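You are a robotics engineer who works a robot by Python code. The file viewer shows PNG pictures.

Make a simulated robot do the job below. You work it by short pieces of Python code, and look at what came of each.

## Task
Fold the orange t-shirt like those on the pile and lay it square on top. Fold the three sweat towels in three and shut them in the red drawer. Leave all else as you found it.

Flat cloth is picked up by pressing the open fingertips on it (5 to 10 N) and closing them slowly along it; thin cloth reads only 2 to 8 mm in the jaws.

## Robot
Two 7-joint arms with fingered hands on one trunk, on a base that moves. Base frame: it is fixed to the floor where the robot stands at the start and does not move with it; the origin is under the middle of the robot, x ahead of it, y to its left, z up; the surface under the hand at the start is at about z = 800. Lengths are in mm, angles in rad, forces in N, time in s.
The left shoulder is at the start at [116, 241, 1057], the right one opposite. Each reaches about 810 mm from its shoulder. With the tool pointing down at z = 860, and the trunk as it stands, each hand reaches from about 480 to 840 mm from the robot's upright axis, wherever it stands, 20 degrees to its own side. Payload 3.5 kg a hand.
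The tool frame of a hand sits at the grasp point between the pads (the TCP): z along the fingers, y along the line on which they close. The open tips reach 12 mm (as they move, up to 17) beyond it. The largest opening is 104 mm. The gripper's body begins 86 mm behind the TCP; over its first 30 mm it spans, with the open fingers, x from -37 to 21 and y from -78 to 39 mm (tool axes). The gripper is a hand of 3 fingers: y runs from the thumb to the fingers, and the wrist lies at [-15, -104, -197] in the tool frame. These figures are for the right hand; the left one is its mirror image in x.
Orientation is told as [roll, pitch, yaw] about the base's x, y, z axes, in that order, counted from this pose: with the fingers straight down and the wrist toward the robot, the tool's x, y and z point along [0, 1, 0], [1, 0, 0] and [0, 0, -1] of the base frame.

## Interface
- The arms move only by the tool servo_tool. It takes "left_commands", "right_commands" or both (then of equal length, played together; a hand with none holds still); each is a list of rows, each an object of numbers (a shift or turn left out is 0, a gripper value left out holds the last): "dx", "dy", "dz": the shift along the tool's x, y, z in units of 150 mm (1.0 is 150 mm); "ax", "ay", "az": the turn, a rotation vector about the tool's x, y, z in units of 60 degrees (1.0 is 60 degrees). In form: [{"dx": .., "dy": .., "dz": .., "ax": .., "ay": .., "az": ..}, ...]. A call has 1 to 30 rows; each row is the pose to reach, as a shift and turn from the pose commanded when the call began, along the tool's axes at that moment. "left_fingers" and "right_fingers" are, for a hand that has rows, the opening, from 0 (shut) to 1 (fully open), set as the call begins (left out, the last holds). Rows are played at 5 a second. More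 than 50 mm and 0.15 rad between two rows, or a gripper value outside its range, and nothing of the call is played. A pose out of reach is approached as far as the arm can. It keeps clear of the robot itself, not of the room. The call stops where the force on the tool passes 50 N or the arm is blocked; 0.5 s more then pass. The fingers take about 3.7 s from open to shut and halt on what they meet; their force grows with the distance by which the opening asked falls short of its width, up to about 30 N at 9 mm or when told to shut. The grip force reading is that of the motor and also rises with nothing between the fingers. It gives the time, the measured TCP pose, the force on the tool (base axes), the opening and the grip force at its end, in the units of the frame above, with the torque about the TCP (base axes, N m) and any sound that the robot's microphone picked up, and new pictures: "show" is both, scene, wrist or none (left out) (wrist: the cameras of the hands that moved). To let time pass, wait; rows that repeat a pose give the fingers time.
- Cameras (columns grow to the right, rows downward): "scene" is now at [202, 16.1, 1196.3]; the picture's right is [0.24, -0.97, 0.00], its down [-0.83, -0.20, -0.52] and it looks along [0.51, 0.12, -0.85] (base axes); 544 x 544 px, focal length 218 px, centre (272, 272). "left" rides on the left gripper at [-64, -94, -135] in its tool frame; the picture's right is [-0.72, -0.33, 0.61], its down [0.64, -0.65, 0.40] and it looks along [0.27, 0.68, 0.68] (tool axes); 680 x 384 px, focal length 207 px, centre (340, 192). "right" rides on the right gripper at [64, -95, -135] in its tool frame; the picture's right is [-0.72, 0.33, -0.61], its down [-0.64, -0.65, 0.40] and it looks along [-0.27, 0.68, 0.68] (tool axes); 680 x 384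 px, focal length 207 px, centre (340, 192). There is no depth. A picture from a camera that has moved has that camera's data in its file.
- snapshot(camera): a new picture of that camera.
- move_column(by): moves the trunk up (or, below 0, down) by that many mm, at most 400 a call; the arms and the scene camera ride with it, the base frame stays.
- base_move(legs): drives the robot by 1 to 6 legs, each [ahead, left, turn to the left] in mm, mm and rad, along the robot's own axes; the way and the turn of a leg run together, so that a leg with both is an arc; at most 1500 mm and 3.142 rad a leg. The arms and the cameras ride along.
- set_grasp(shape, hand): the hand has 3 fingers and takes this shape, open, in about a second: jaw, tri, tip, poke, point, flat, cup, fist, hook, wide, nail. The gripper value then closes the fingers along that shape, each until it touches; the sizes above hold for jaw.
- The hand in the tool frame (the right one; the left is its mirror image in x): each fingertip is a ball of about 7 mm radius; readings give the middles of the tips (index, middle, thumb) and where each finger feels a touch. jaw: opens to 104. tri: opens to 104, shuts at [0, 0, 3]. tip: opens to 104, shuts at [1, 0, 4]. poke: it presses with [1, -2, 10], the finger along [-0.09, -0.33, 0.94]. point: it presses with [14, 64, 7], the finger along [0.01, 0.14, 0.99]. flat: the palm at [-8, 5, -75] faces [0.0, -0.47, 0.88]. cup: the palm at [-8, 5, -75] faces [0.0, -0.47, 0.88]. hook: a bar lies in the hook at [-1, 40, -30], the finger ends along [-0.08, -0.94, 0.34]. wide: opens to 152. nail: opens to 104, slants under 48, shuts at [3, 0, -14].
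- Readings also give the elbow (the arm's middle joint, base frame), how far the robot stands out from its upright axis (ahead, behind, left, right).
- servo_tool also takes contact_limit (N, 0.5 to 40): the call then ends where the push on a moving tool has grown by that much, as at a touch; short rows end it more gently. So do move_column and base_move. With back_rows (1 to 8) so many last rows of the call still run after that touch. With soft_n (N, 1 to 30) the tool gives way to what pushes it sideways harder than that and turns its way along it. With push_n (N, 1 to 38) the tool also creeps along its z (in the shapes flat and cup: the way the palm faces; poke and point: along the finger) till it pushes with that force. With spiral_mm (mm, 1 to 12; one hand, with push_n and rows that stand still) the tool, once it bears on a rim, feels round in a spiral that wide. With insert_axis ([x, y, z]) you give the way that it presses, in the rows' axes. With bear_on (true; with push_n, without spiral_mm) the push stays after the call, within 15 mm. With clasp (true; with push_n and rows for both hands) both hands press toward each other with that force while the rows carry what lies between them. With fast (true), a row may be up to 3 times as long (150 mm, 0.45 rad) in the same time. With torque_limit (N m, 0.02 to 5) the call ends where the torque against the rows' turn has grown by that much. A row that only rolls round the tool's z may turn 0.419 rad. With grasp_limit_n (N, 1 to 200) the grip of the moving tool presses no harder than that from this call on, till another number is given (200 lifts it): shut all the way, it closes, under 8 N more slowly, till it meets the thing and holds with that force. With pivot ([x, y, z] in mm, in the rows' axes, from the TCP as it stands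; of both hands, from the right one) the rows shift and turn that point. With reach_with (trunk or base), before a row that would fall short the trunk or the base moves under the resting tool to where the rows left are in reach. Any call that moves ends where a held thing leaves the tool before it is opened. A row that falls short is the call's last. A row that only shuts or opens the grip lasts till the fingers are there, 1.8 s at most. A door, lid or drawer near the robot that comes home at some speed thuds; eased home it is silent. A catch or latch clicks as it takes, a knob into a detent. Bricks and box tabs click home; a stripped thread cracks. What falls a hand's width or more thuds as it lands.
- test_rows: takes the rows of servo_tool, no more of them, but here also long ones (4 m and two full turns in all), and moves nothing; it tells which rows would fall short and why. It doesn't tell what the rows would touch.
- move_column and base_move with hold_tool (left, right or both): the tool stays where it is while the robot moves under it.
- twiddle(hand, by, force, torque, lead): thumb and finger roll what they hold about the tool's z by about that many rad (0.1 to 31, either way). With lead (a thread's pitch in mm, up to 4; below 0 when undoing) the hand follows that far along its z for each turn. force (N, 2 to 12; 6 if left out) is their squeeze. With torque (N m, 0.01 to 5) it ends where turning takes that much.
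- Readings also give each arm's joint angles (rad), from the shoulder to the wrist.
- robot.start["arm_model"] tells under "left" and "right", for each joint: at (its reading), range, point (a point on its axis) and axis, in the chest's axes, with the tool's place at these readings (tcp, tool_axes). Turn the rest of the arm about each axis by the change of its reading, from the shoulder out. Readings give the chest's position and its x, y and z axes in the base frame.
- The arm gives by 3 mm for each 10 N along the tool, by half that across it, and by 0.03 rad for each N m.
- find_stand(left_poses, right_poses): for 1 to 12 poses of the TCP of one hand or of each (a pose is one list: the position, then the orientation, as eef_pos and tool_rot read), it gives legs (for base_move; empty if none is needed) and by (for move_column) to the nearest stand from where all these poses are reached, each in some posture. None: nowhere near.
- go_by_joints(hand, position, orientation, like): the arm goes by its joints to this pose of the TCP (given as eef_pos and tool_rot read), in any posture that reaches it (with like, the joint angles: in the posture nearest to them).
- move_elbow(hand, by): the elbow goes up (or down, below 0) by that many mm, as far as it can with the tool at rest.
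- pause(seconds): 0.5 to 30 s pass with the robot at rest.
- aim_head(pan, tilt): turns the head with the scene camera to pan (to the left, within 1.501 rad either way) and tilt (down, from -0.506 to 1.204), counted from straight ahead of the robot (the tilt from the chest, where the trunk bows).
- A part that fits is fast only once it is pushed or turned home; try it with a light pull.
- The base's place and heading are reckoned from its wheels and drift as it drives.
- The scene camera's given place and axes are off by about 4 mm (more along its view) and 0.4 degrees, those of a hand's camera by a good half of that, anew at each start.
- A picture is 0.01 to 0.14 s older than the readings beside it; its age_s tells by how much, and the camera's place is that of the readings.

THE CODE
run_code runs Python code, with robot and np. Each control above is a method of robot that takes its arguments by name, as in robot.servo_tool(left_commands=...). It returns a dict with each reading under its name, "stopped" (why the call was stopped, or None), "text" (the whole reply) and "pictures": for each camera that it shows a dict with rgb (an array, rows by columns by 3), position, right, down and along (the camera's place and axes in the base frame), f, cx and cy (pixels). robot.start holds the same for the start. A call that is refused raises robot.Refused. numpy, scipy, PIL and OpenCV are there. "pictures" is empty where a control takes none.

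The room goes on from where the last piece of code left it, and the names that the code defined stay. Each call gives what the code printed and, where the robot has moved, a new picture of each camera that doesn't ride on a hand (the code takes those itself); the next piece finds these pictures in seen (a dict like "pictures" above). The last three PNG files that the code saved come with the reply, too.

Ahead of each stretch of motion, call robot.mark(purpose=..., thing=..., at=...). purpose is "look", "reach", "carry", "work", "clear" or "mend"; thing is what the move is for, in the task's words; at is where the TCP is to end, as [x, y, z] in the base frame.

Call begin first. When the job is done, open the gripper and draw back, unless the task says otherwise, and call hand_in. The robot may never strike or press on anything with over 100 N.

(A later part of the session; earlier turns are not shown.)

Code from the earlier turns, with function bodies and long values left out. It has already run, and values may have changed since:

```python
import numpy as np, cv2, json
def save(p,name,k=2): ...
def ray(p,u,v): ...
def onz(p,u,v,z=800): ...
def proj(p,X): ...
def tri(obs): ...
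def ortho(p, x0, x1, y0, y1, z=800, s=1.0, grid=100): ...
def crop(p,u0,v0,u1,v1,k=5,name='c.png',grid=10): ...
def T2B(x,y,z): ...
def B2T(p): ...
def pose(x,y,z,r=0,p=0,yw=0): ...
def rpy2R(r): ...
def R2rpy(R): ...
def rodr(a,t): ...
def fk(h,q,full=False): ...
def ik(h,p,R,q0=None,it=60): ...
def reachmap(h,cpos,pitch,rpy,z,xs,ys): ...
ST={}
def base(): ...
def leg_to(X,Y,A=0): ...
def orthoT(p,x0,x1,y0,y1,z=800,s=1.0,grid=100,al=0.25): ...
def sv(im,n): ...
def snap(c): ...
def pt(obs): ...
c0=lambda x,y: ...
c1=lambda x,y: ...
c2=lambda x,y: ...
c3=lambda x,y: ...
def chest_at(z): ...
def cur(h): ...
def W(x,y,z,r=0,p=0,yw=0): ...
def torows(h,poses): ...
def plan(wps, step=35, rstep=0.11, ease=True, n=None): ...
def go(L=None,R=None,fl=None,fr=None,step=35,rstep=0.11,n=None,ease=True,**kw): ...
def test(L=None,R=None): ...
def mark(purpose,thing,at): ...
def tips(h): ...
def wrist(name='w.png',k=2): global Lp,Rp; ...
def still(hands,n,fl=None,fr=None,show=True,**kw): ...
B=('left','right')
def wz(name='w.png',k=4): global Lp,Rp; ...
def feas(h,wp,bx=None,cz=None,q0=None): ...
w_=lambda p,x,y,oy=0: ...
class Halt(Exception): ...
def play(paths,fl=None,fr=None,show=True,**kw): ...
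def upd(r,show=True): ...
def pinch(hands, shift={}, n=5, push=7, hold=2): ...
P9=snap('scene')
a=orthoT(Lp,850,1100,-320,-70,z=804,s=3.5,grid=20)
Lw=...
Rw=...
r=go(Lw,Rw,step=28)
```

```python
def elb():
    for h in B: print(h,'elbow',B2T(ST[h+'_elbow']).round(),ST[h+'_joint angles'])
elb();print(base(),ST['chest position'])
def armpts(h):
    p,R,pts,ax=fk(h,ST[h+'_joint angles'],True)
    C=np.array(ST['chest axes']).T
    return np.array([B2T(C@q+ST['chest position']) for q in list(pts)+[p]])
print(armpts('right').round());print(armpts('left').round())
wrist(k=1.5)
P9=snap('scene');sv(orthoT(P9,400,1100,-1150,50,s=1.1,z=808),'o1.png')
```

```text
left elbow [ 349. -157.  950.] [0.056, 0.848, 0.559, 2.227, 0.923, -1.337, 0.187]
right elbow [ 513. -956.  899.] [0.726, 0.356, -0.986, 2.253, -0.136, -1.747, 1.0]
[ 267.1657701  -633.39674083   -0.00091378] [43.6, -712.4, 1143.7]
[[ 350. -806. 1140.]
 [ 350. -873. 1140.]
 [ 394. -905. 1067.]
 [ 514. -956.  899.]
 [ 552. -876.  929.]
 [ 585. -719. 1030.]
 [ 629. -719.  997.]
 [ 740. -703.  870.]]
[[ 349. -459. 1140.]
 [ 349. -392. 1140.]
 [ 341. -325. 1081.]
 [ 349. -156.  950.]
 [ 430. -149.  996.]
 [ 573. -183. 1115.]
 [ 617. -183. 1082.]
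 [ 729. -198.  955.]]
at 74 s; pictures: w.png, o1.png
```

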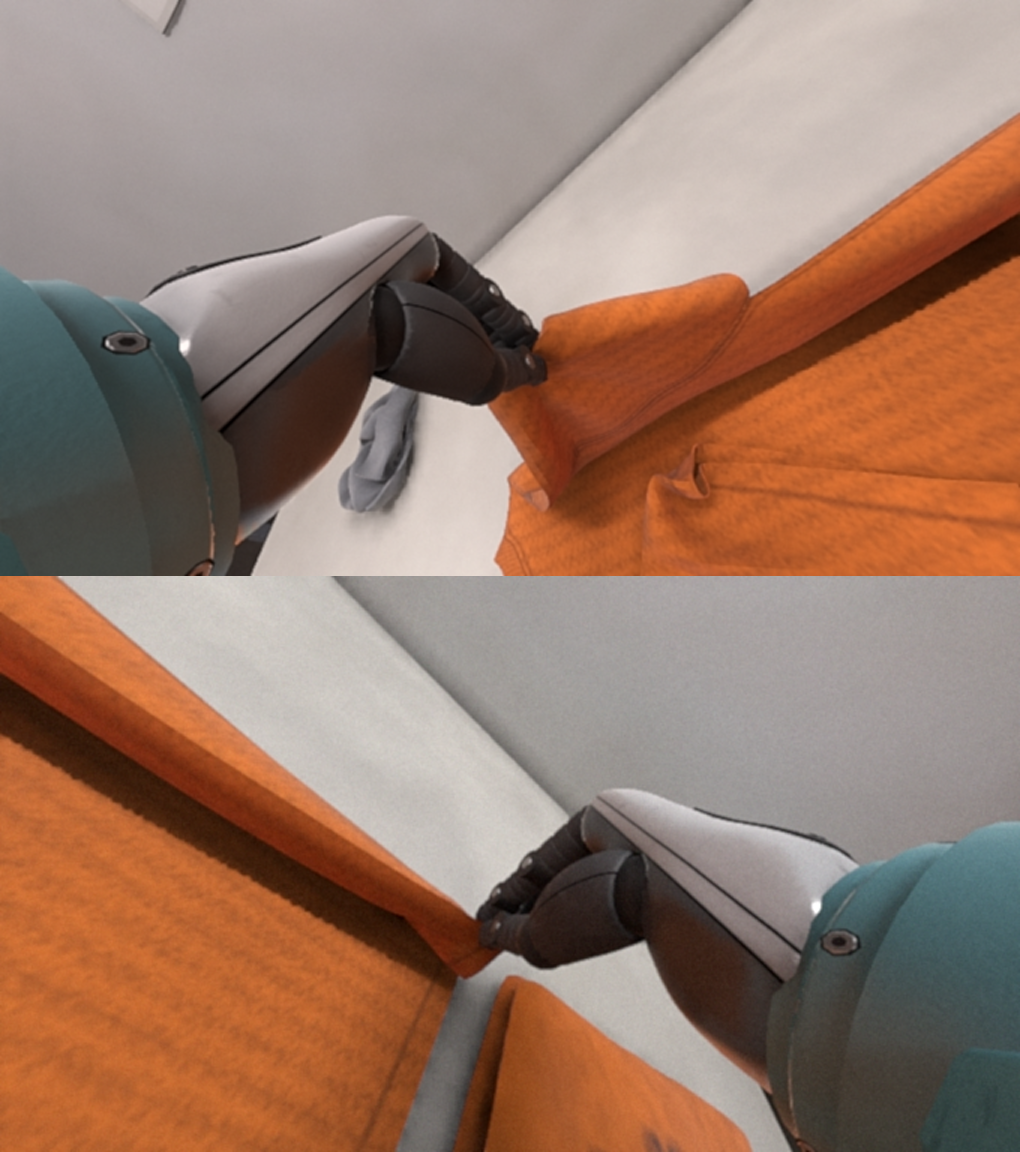

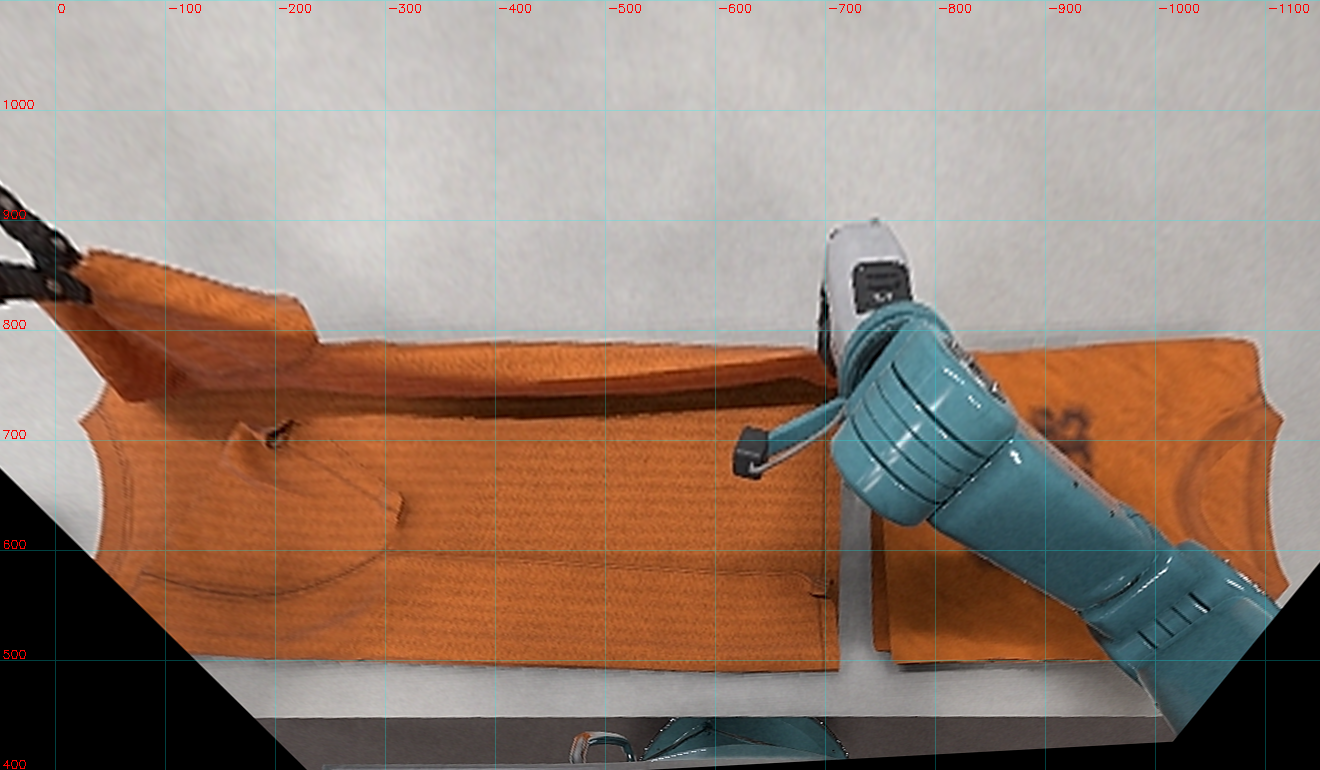

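```python
mark('mend','orange t-shirt',(740,-703,870))
r=upd(robot.move_elbow(hand='right',by=150));elb()
mark('work','orange t-shirt',(625,-198,836))
Lw=[W(670,-198,920,0,-0.22),W(628,-198,845,0,-0.15)]
Rw=[W(712,-704,855,0,-0.22),W(694,-704,832,0,-0.15)]
print(feas('left',Lw),feas('right',Rw))
r=go(Lw,Rw,step=25);elb()
wrist(k=1.5)
P9=snap('scene');sv(orthoT(P9,400,1100,-1150,50,s=1.1,z=808),'o1.png')
```

```text
t 75.9 | l [ 728.7 -198.   954.6] [-0.   -0.28  0.  ] F[0.4, 0.1, -0.6] gap 0.0 gf 30 | r [ 739.8 -704.   869.4] [ 0.   -0.28  0.  ] F[-0.4, 1.2, 0.6] gap 0.0 gf 30 {'the right forearm leant on something, up to 5 N': '', 'stops so far': 1}
left elbow [ 349. -157.  950.] [0.058, 0.848, 0.559, 2.225, 0.922, -1.339, 0.187]
right elbow [ 608. -998. 1041.] [1.395, 0.52, -1.648, 2.253, 0.246, -1.71, 1.677]
ok(2.36) ok(2.35) ok(2.31) ok(2.30)
t 78.2 | l [ 627.9 -198.2  844.6] [ 0.   -0.15  0.  ] F[0.7, -0.2, 0.7] gap 0.0 gf 30 | r [ 693.9 -703.5  832.2] [ 0.   -0.15  0.  ] F[0.2, 1.0, 0.5] gap 0.0 gf 30 {'stops so far': 1}
left elbow [ 241. -224.  912.] [-0.342, 0.527, 0.735, 2.339, 0.894, -1.251, -0.072]
right elbow [ 599. -996. 1020.] [1.316, 0.515, -1.674, 2.293, 0.288, -1.742, 1.717]
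at 78 s; pictures: scene, w.png, o1.png
```

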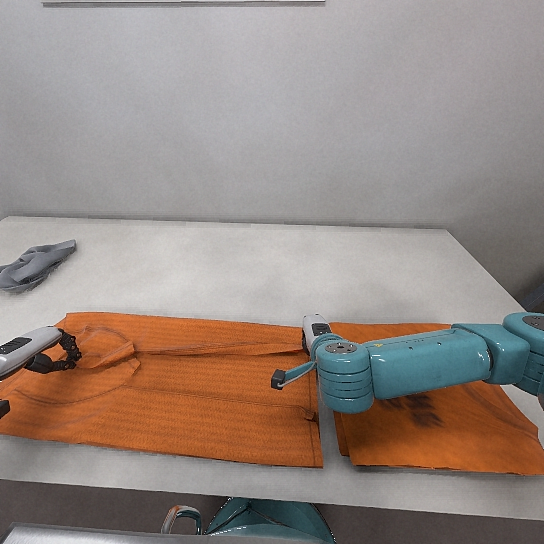

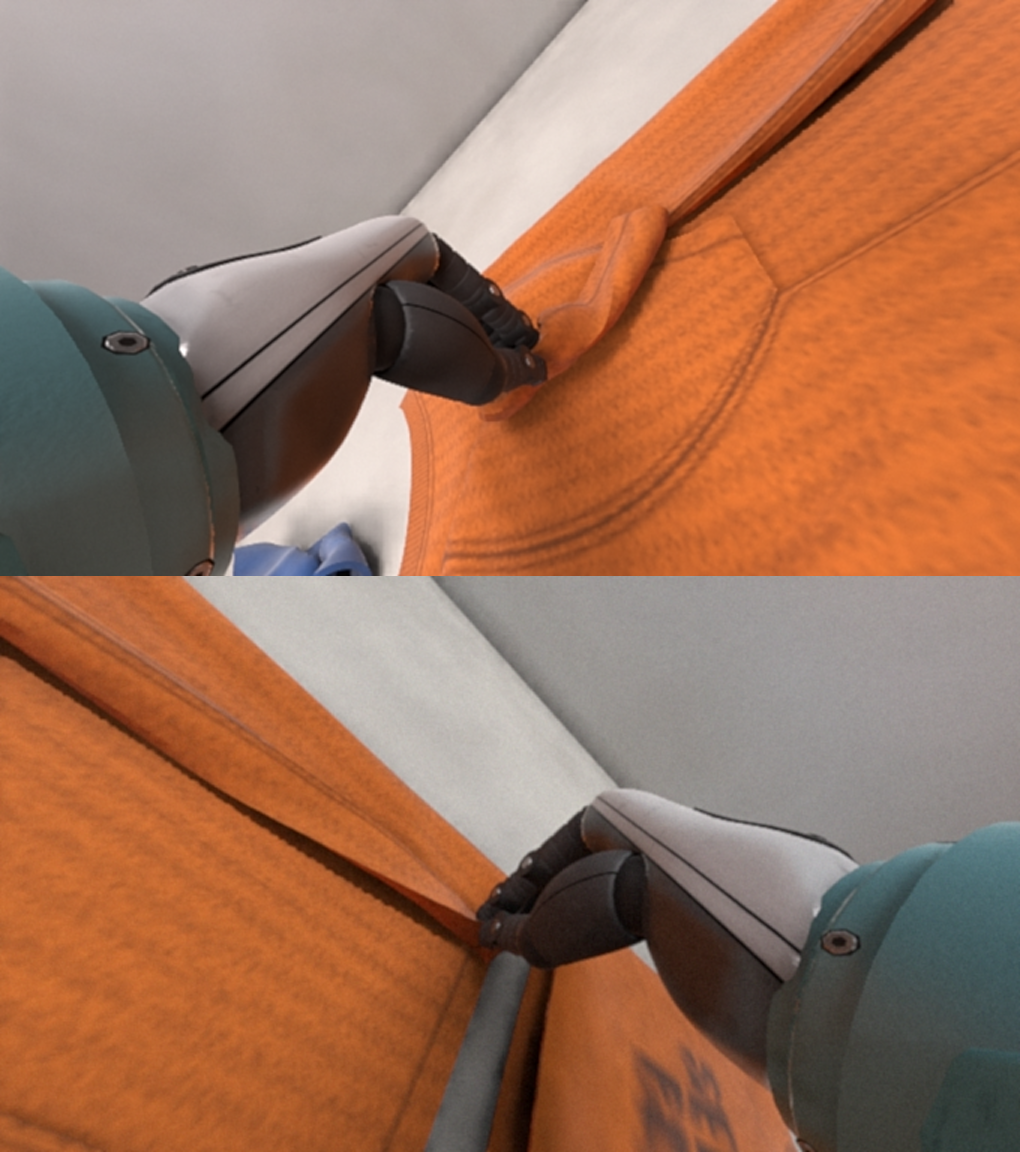

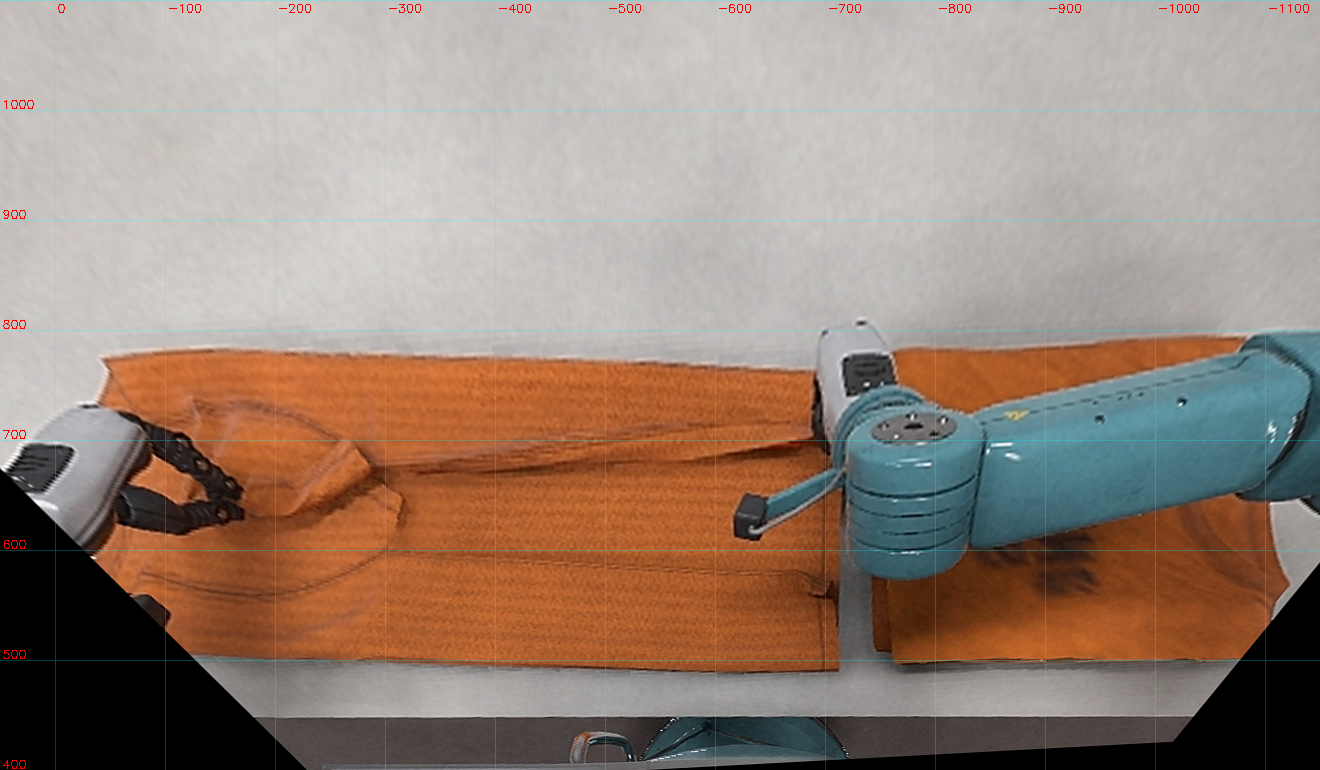

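```python
mark('clear','orange t-shirt',(640,-205,830))
r=go([W(622,-198,843,0,-0.1),W(640,-205,838,0,0)],[W(692,-704,831,0,-0.1),W(698,-702,826,0,0)],fl=0.75,fr=0.4,n=10,ease=False);elb()
wrist(k=1.5)
P9=snap('scene');sv(orthoT(P9,400,900,-800,50,s=1.6,z=810,grid=50),'o1.png')
```

```text
t 80.7 | l [ 640.1 -205.   838.2] [-0.  0. -0.] F[-0.5, 0.6, 0.2] gap 79.6 gf 0 | r [ 698.3 -702.4  826.2] [-0. -0.  0.] F[-0.2, 0.4, 0.0] gap 41.6 gf 0 {'stops so far': 1}
left elbow [ 279. -192.  924.] [-0.23, 0.675, 0.599, 2.279, 0.857, -1.403, 0.072]
right elbow [ 602. -997. 1028.] [1.339, 0.517, -1.602, 2.211, 0.494, -1.667, 1.653]
at 81 s; pictures: scene, w.png, o1.png
```

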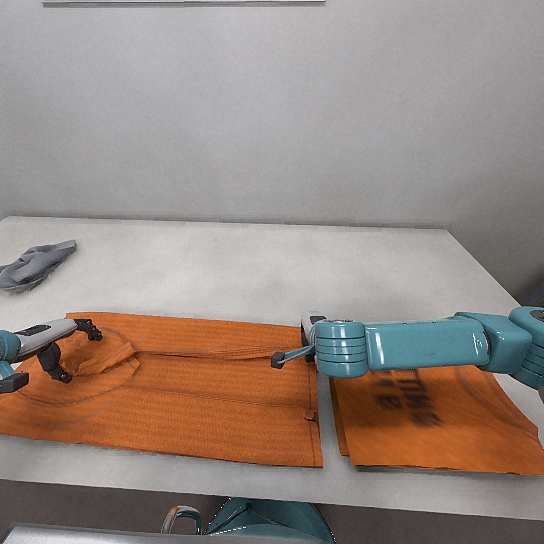

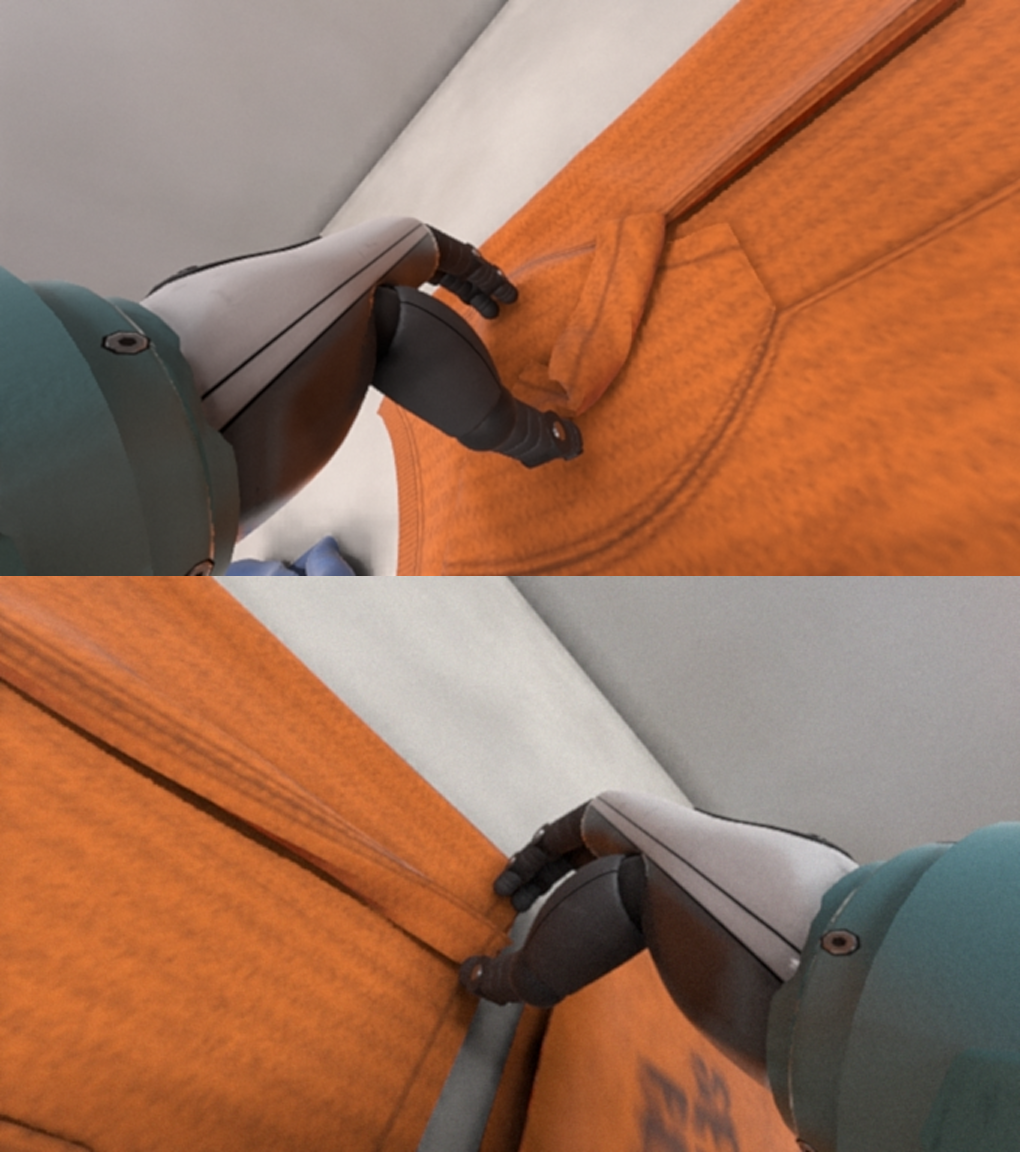

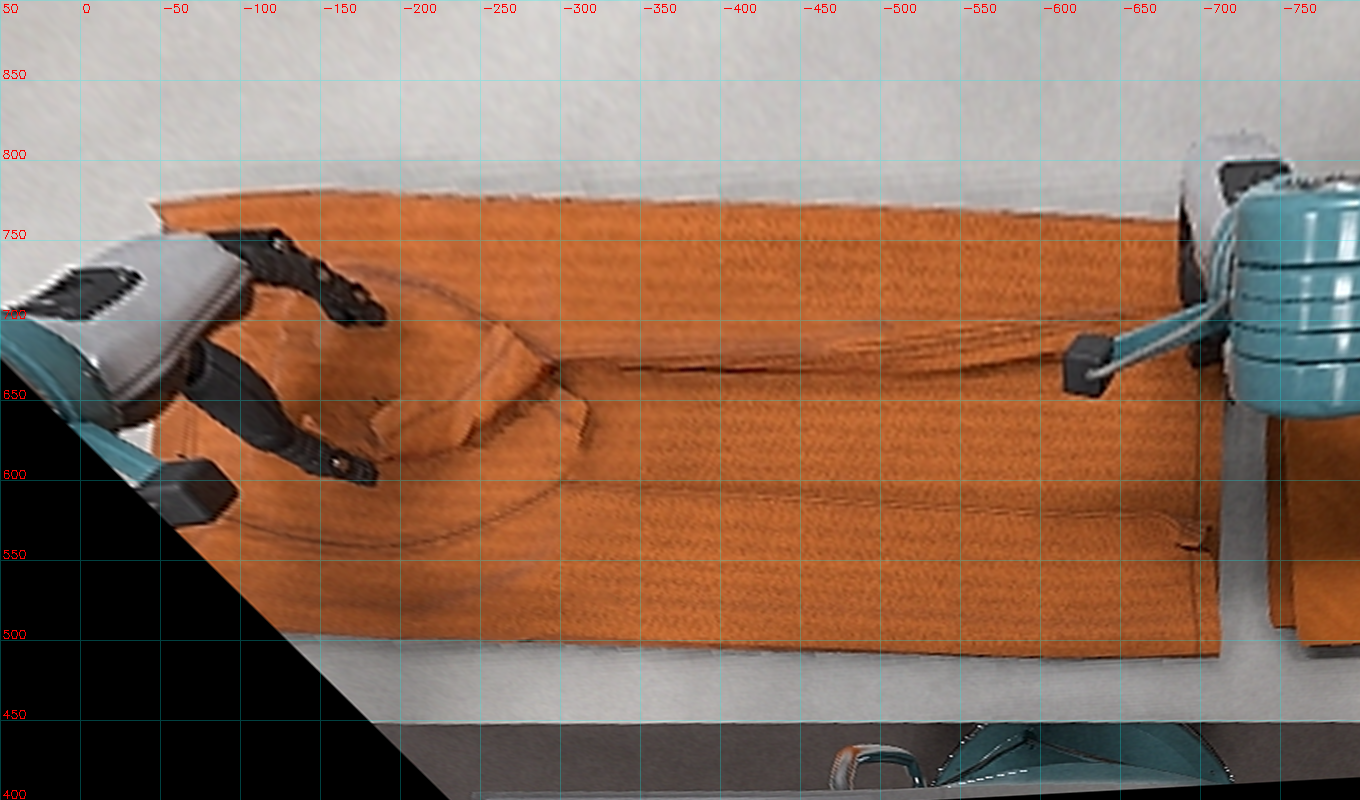

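```python
mark('work','orange t-shirt',(528,-245,826))
r=go([W(648,-226,826)],[W(698,-668,821)],step=15)
r=upd(robot.base_move(legs=[[-118,-18,0]]));print(base())
mark('clear','orange t-shirt',(530,-245,915))
r=upd(robot.move_column(by=90));elb()
wrist(k=1.5)
P9=snap('scene');sv(orthoT(P9,400,900,-1150,50,s=1.15,z=810,grid=50),'o1.png')
```

```text
t 82.2 | l [ 647.9 -226.2  826.2] [-0.  0. -0.] F[0.3, 0.5, 0.8] gap 79.6 gf 0 | r [ 698.2 -667.6  820.9] [-0.  0. -0.] F[0.1, -0.3, -0.3] gap 41.6 gf 0 {'stops so far': 1}
t 86.9 | l [ 529.6 -244.9  826.2] [ 0.  0. -0.] F[-0.1, -0.3, -0.1] gap 79.6 gf 0 | r [ 578.8 -686.9  821. ] [ 0.  0. -0.] F[0.4, 0.2, -0.4] gap 41.4 gf 0 {'stops so far': 1}
[ 141.94694379 -649.65882981    0.00108622]
t 88.7 | l [ 529.9 -245.1  915.1] [ 0.  0. -0.] F[0.2, -0.4, 0.1] gap 79.6 gf 0 | r [ 579.  -687.1  910. ] [ 0.  0. -0.] F[-0.1, 0.4, 0.1] gap 41.4 gf 0 {'stops so far': 1}
left elbow [ 162. -192. 1027.] [-0.218, 0.782, 0.38, 2.217, 0.777, -1.318, 0.22]
right elbow [ 396. -950. 1005.] [0.764, 0.276, -1.07, 2.037, 0.148, -1.801, 1.122]
at 89 s; pictures: scene, w.png, o1.png
```

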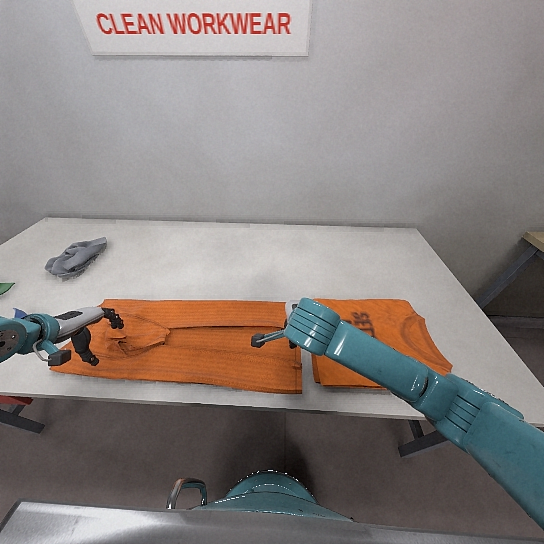

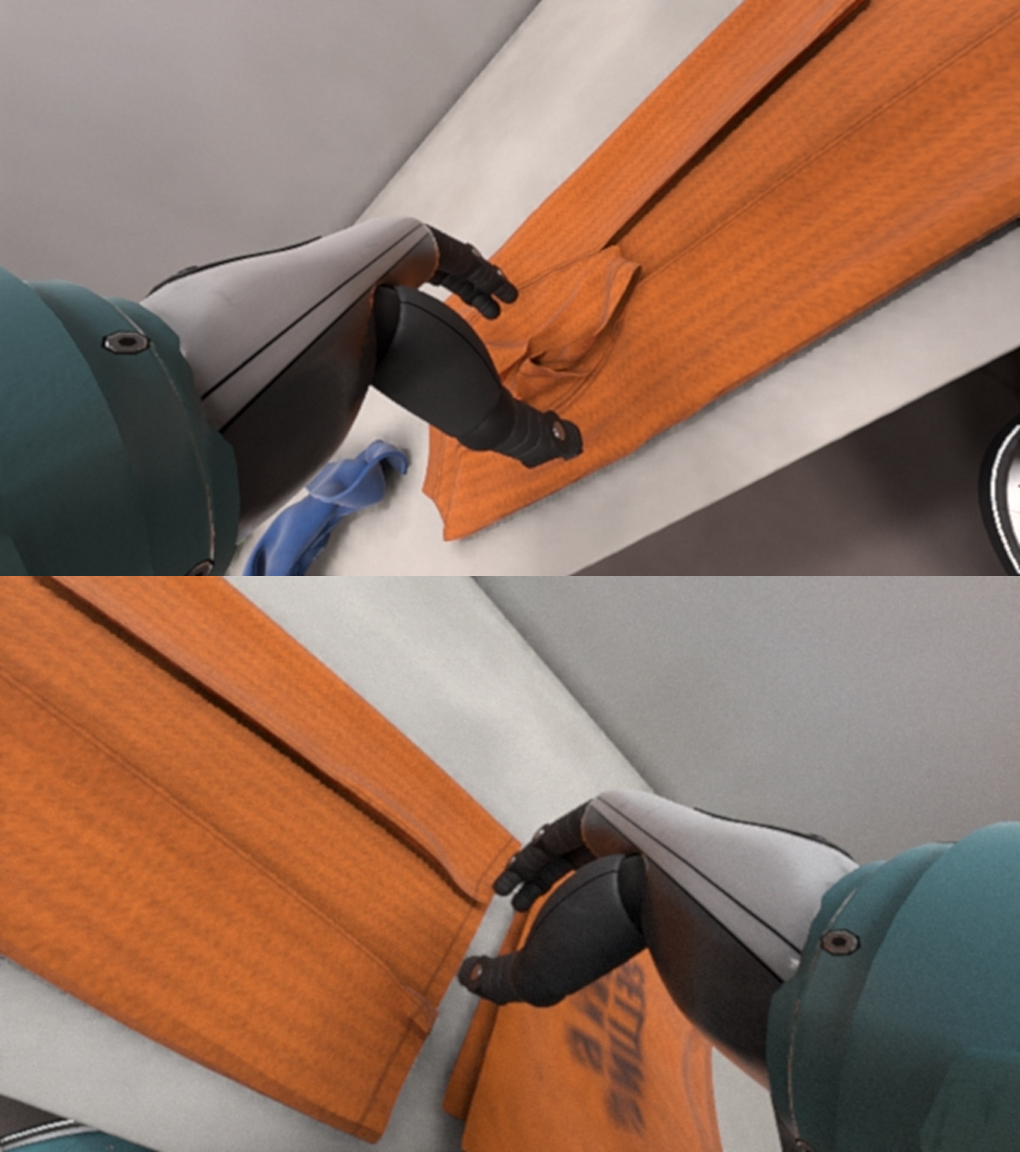

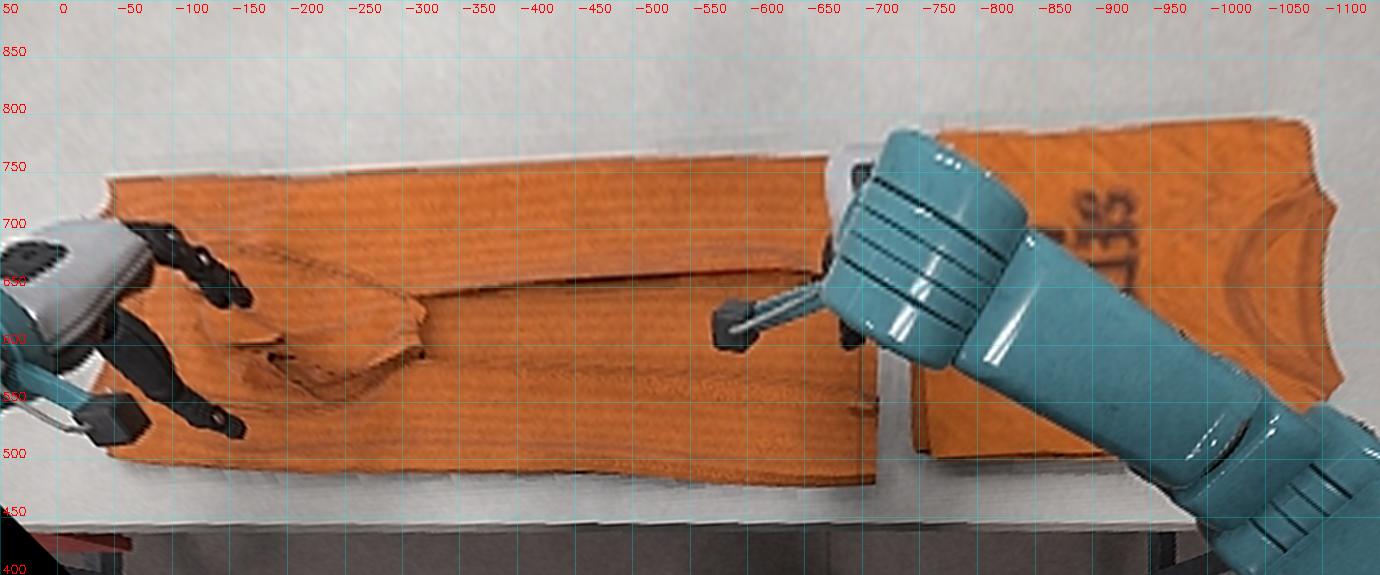

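```python
a=orthoT(Lp,440,800,-420,20,z=808,s=2,grid=20);b=orthoT(Rp,440,800,-760,-480,z=808,s=2,grid=20)
sv(np.hstack([a,b]),'o0.png')
crop(P9,40,280,320,400,k=5,name='c0.png')
```

```text
at 89 s; pictures: o0.png, c0.png
```

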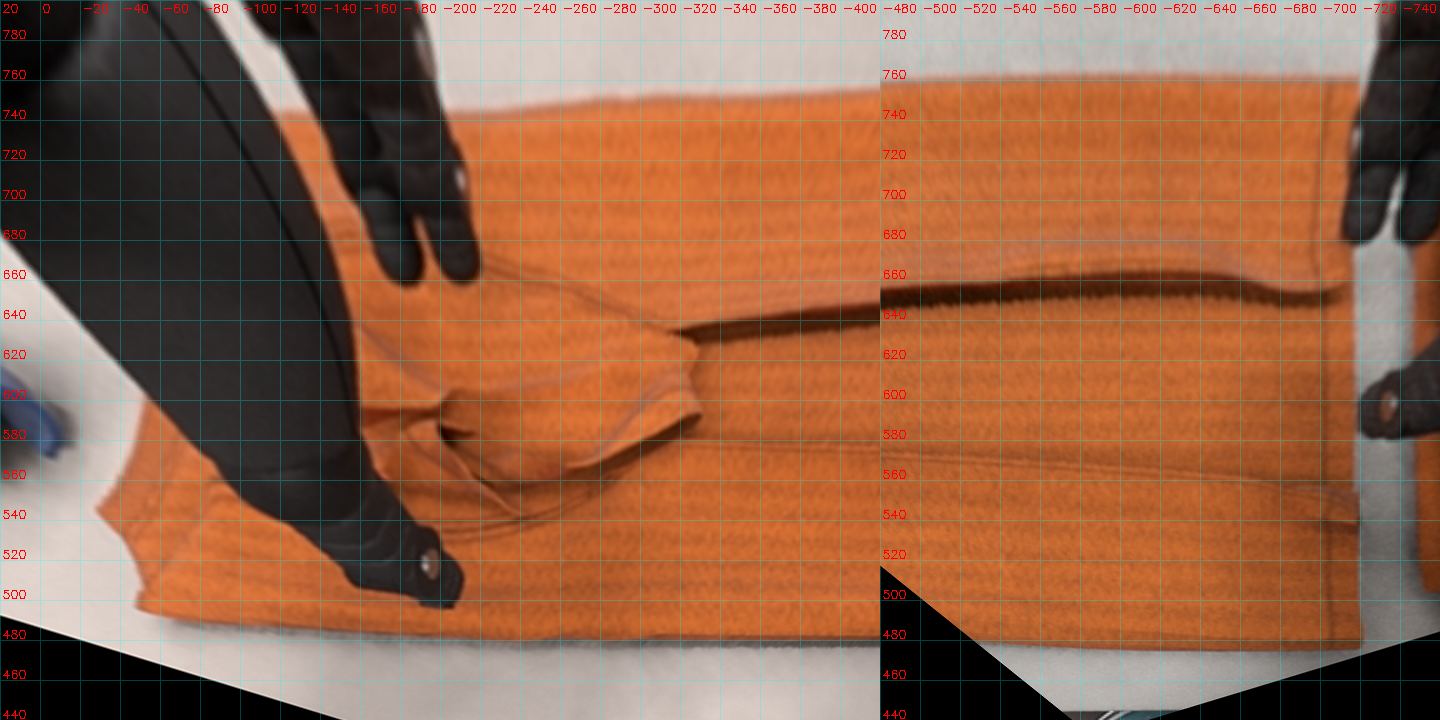

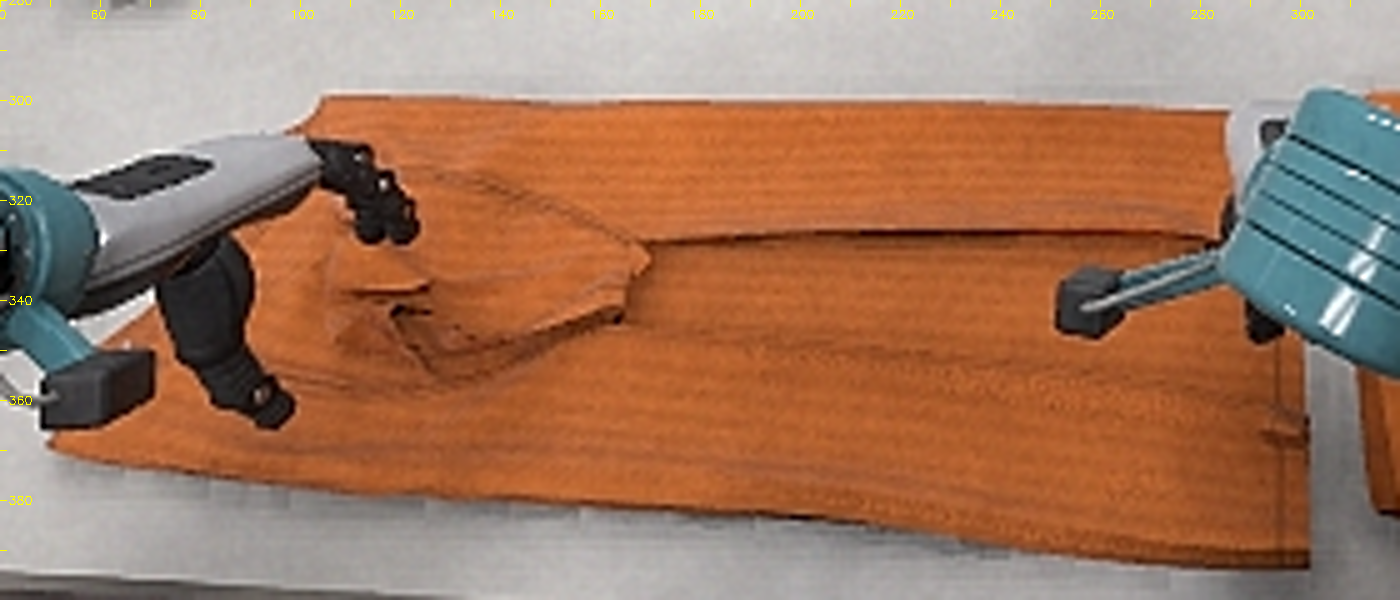

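```python
print('leg foot',B2T(onz(P9,401,455,0)).round(),B2T(onz(P9,450,432,0)).round())
LG=[W(739,-692,850,0,0,-0.45),W(739,-692,815,0,0,-0.45),W(745,-705,875,0,0,-0.45)]
RG=[W(500,-692,850,0,0,0.45),W(500,-692,815,0,0,0.45),W(506,-705,875,0,0,0.45)]
for b in [(160,-745),(175,-760),(190,-740)]:
    print(b,feas('left',LG,b),'|',feas('right',RG,b))
sv(orthoT(P9,400,900,-1150,-650,s=2,z=835,grid=50),'o1.png')
```

```text
leg foot [  492. -1274.     0.] [  600. -1566.     0.]
(160, -745) ok(1.35) ok(1.26) ok(1.35) | ok(2.03) ok(1.94) ok(2.10)
(175, -760) ok(1.46) ok(1.37) ok(1.46) | ok(2.02) ok(1.93) ok(2.10)
(190, -740) ok(1.50) ok(1.41) ok(1.50) | ok(2.11) ok(2.02) ok(2.19)
at 89 s; pictures: o1.png
```

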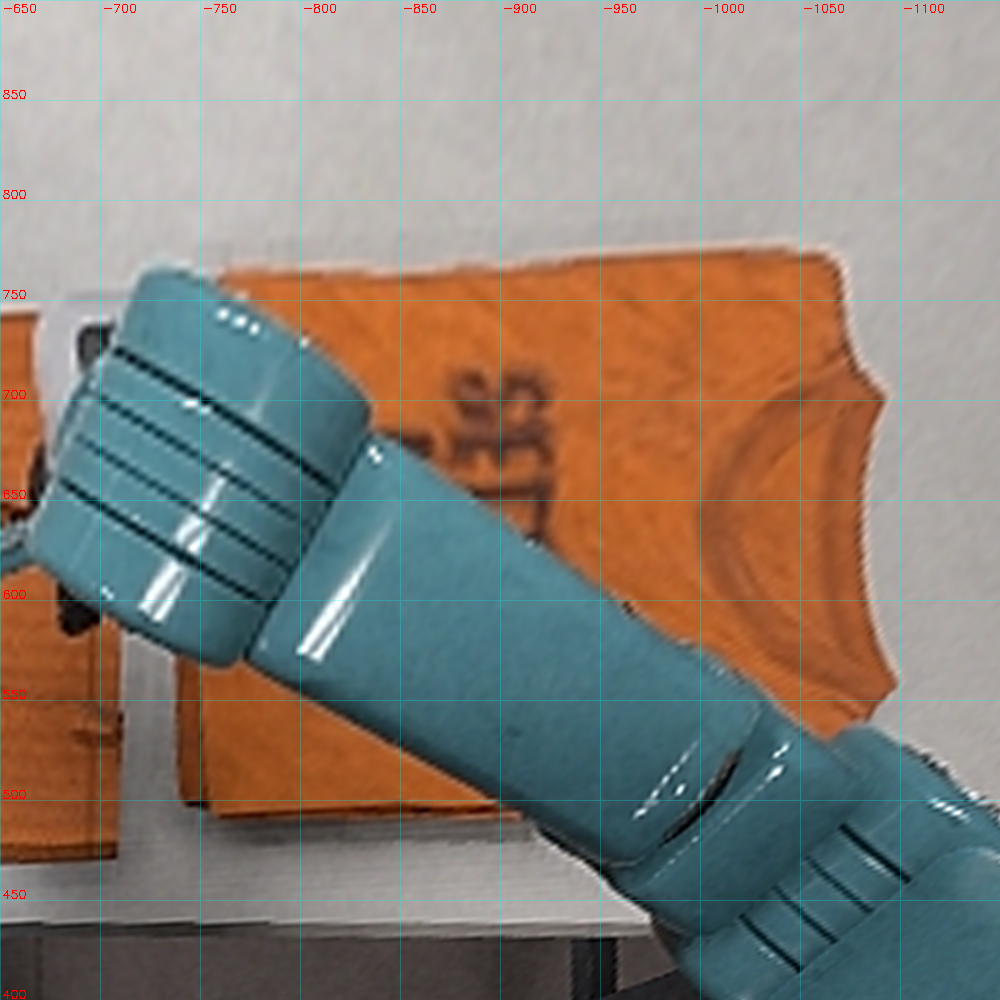

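```python
mark('reach','orange t-shirt',(730,-692,815))
r=upd(robot.base_move(legs=[leg_to(165,-745,0)]));print(base())
Lw=[W(690,-520,905,0,0,-0.25),W(728,-680,880,0,0,-0.45),W(730,-691,850,0,0,-0.45)]
Rw=[W(545,-760,905,0,0,0.25),W(510,-700,880,0,0,0.45),W(507,-691,850,0,0,0.45)]
test(Lw+[LG[1]],Rw+[RG[1]])
r=go(Lw,Rw,fl=0.42,fr=0.42);elb()
wrist(k=1.5)
a=orthoT(Lp,620,860,-820,-580,z=807,s=2.8,grid=20);b=orthoT(Rp,400,640,-820,-580,z=807,s=2.8,grid=20)
sv(np.hstack([a,b]),'o0.png');print(tips('left').round(1),tips('right').round(1))
```

```text
t 90.2 | l [ 552.6 -341.5  916.1] [-0.  0. -0.] F[0.1, 0.2, 0.2] gap 79.6 gf 0 | r [ 602.  -783.5  910.6] [ 0.  0. -0.] F[0.3, 0.2, 0.0] gap 41.4 gf 0 {'stops so far': 1}
[ 169.40346149 -745.69710153    0.00008622]
every row is in reach
left fingertips at the last pose, as now bent (base frame): [[419.0, -972.0, 811.0], [432.0, -961.0, 811.0], [363.0, -897.0, 812.0]]
right fingertips at the last pose, as now bent (base frame): [[203.0, -828.0, 811.0], [203.0, -845.0, 811.0], [146.0, -836.0, 812.0]]
t 93.5 | l [ 730.  -691.4  849.5] [ 0.    0.   -0.45] F[0.5, -0.3, 0.5] gap 42.8 gf 0 | r [ 506.9 -691.3  849.5] [-0.01 -0.    0.45] F[0.3, 0.2, 0.4] gap 43.0 gf 0 {'stops so far': 1}
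left elbow [ 419. -471. 1001.] [0.735, 0.183, -0.705, 1.449, 0.384, -1.201, 0.239]
right elbow [  394. -1020.   980.] [0.674, 0.194, -1.353, 2.018, 0.063, -1.567, 1.002]
[[ 753.6 -709.3  845.7]
 [ 761.  -693.9  845.6]
 [ 703.  -678.8  847.3]] [[ 530.3 -673.9  845.8]
 [ 537.3 -689.2  846. ]
 [ 480.  -704.2  846.9]]
at 94 s; pictures: scene, w.png, o0.png
```

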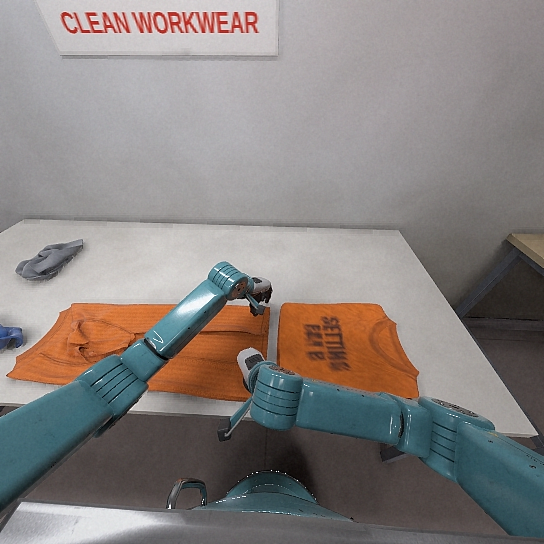

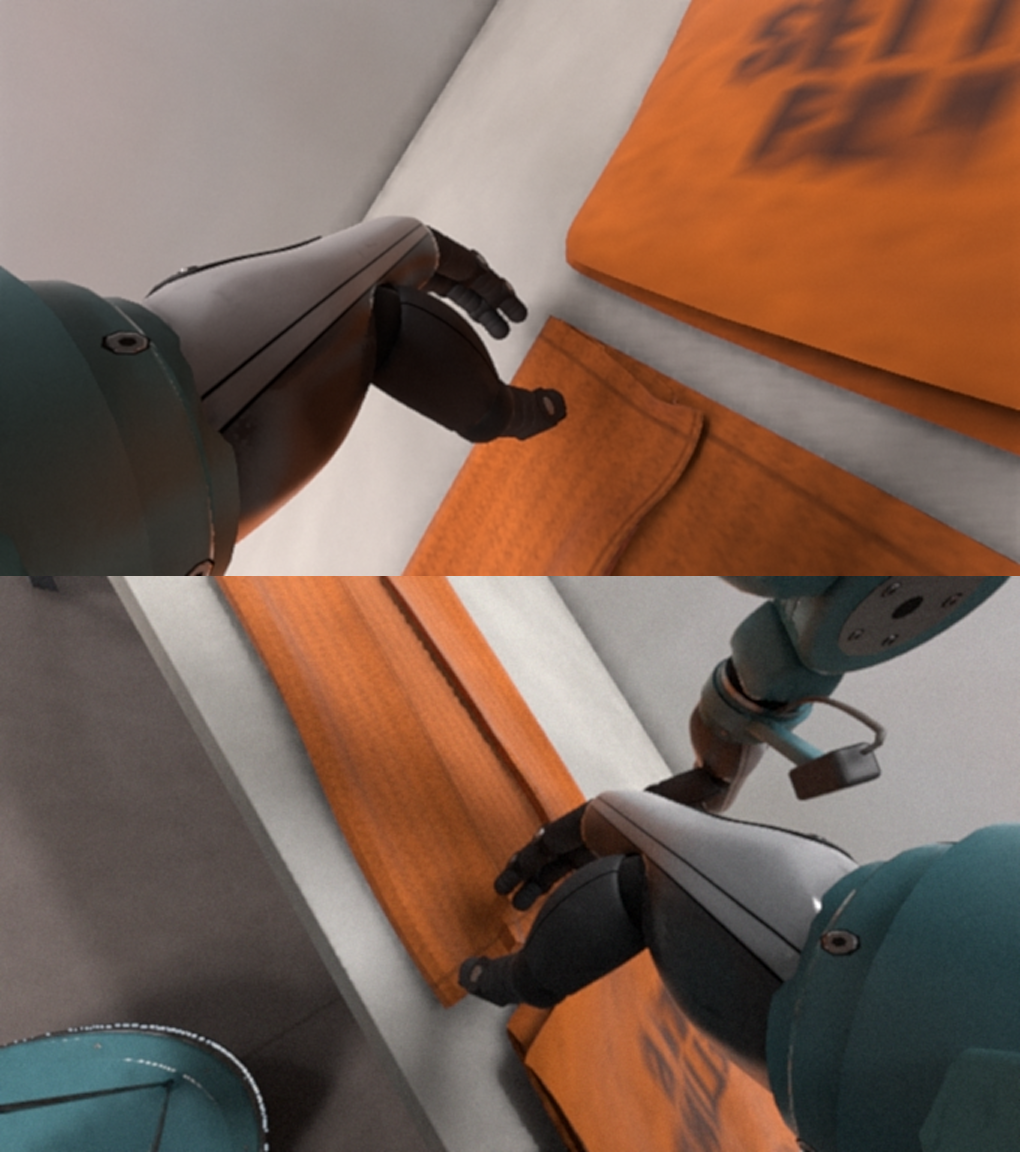

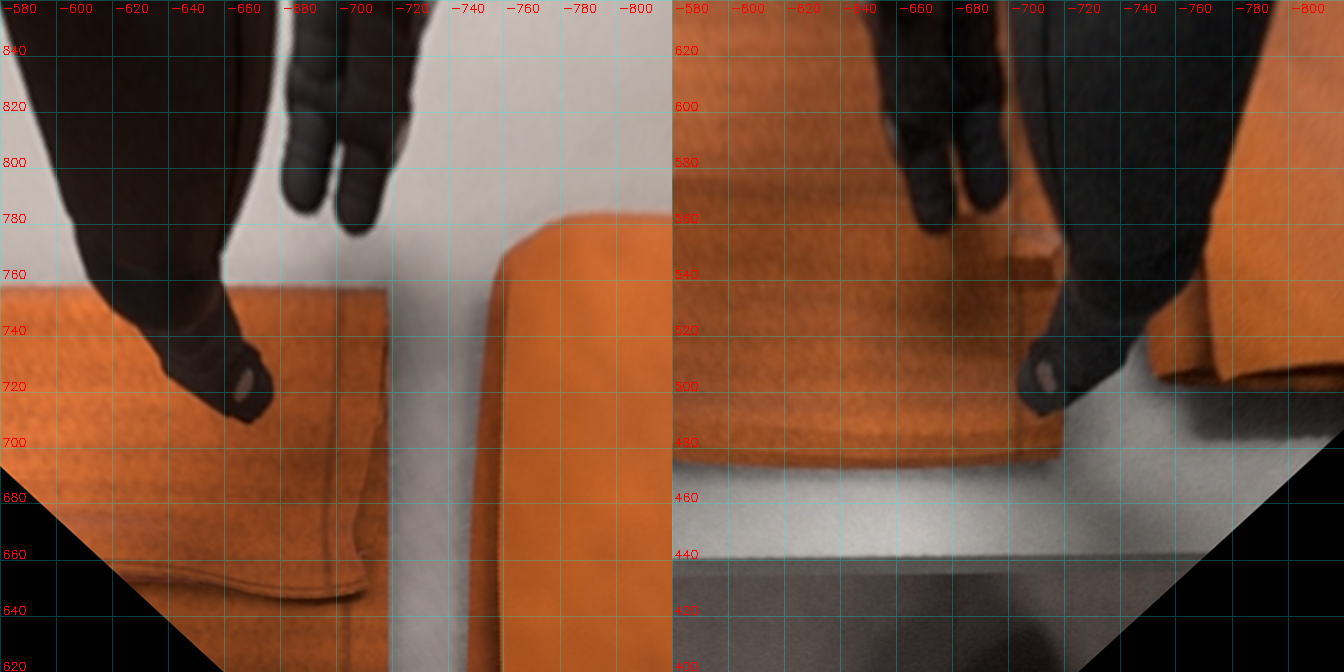

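```python
PP=snap('scene')
r=go([W(724,-691,823,0,0,-0.45)],[W(508,-693,823,0,0,0.45)],step=12)
r=still(B,4,push_n=8)
mark('carry','orange t-shirt',(720,-1050,850))
r=pinch(B,{'left':(-12,6),'right':(12,6)},n=7,push=8,hold=2)
r=go([W(714,-685,835,0,0,-0.45),W(720,-690,876,0,0,-0.45)],[W(520,-687,835,0,0,0.45),W(520,-692,876,0,0,0.45)],step=14)
wrist(k=1.5)
sv(orthoT(PP,400,900,-1150,-650,s=2,z=835,grid=50),'o1.png')
```

```text
t 95.1 | l [ 724.  -690.7  823. ] [-0.01 -0.   -0.45] F[0.1, -0.1, 0.8] gap 42.8 gf 0 | r [ 507.7 -692.7  823.4] [-0.    0.01  0.46] F[0.4, 0.4, 0.3] gap 43.0 gf 0 {'stops so far': 1}
t 96.7 | l [ 724.  -691.4  814.4] [-0.01 -0.   -0.45] F[-0.1, 0.5, 4.2] gap 44.9 gf 0 | r [ 508.1 -692.   814.6] [ 0.   -0.    0.46] F[-0.4, 0.1, 6.5] gap 44.4 gf 0 {'stops so far': 1}
t 99.1 | l [ 712.5 -686.   814.8] [-0.01 -0.   -0.45] F[0.1, -0.3, 6.8] gap 0.0 gf 30 | r [ 520.4 -685.7  815.2] [0.   0.   0.46] F[0.8, 0.1, 7.2] gap 0.0 gf 30 {'stops so far': 1}
t 101.2 | l [ 719.3 -689.   871.8] [ 0.    0.   -0.45] F[-0.3, 0.1, -0.3] gap 0.0 gf 30 | r [ 519.4 -693.   872.1] [-0.    0.01  0.45] F[0.7, 0.7, -0.9] gap 0.0 gf 30 {'stops so far': 1}
at 101 s; pictures: scene, w.png, o1.png
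```

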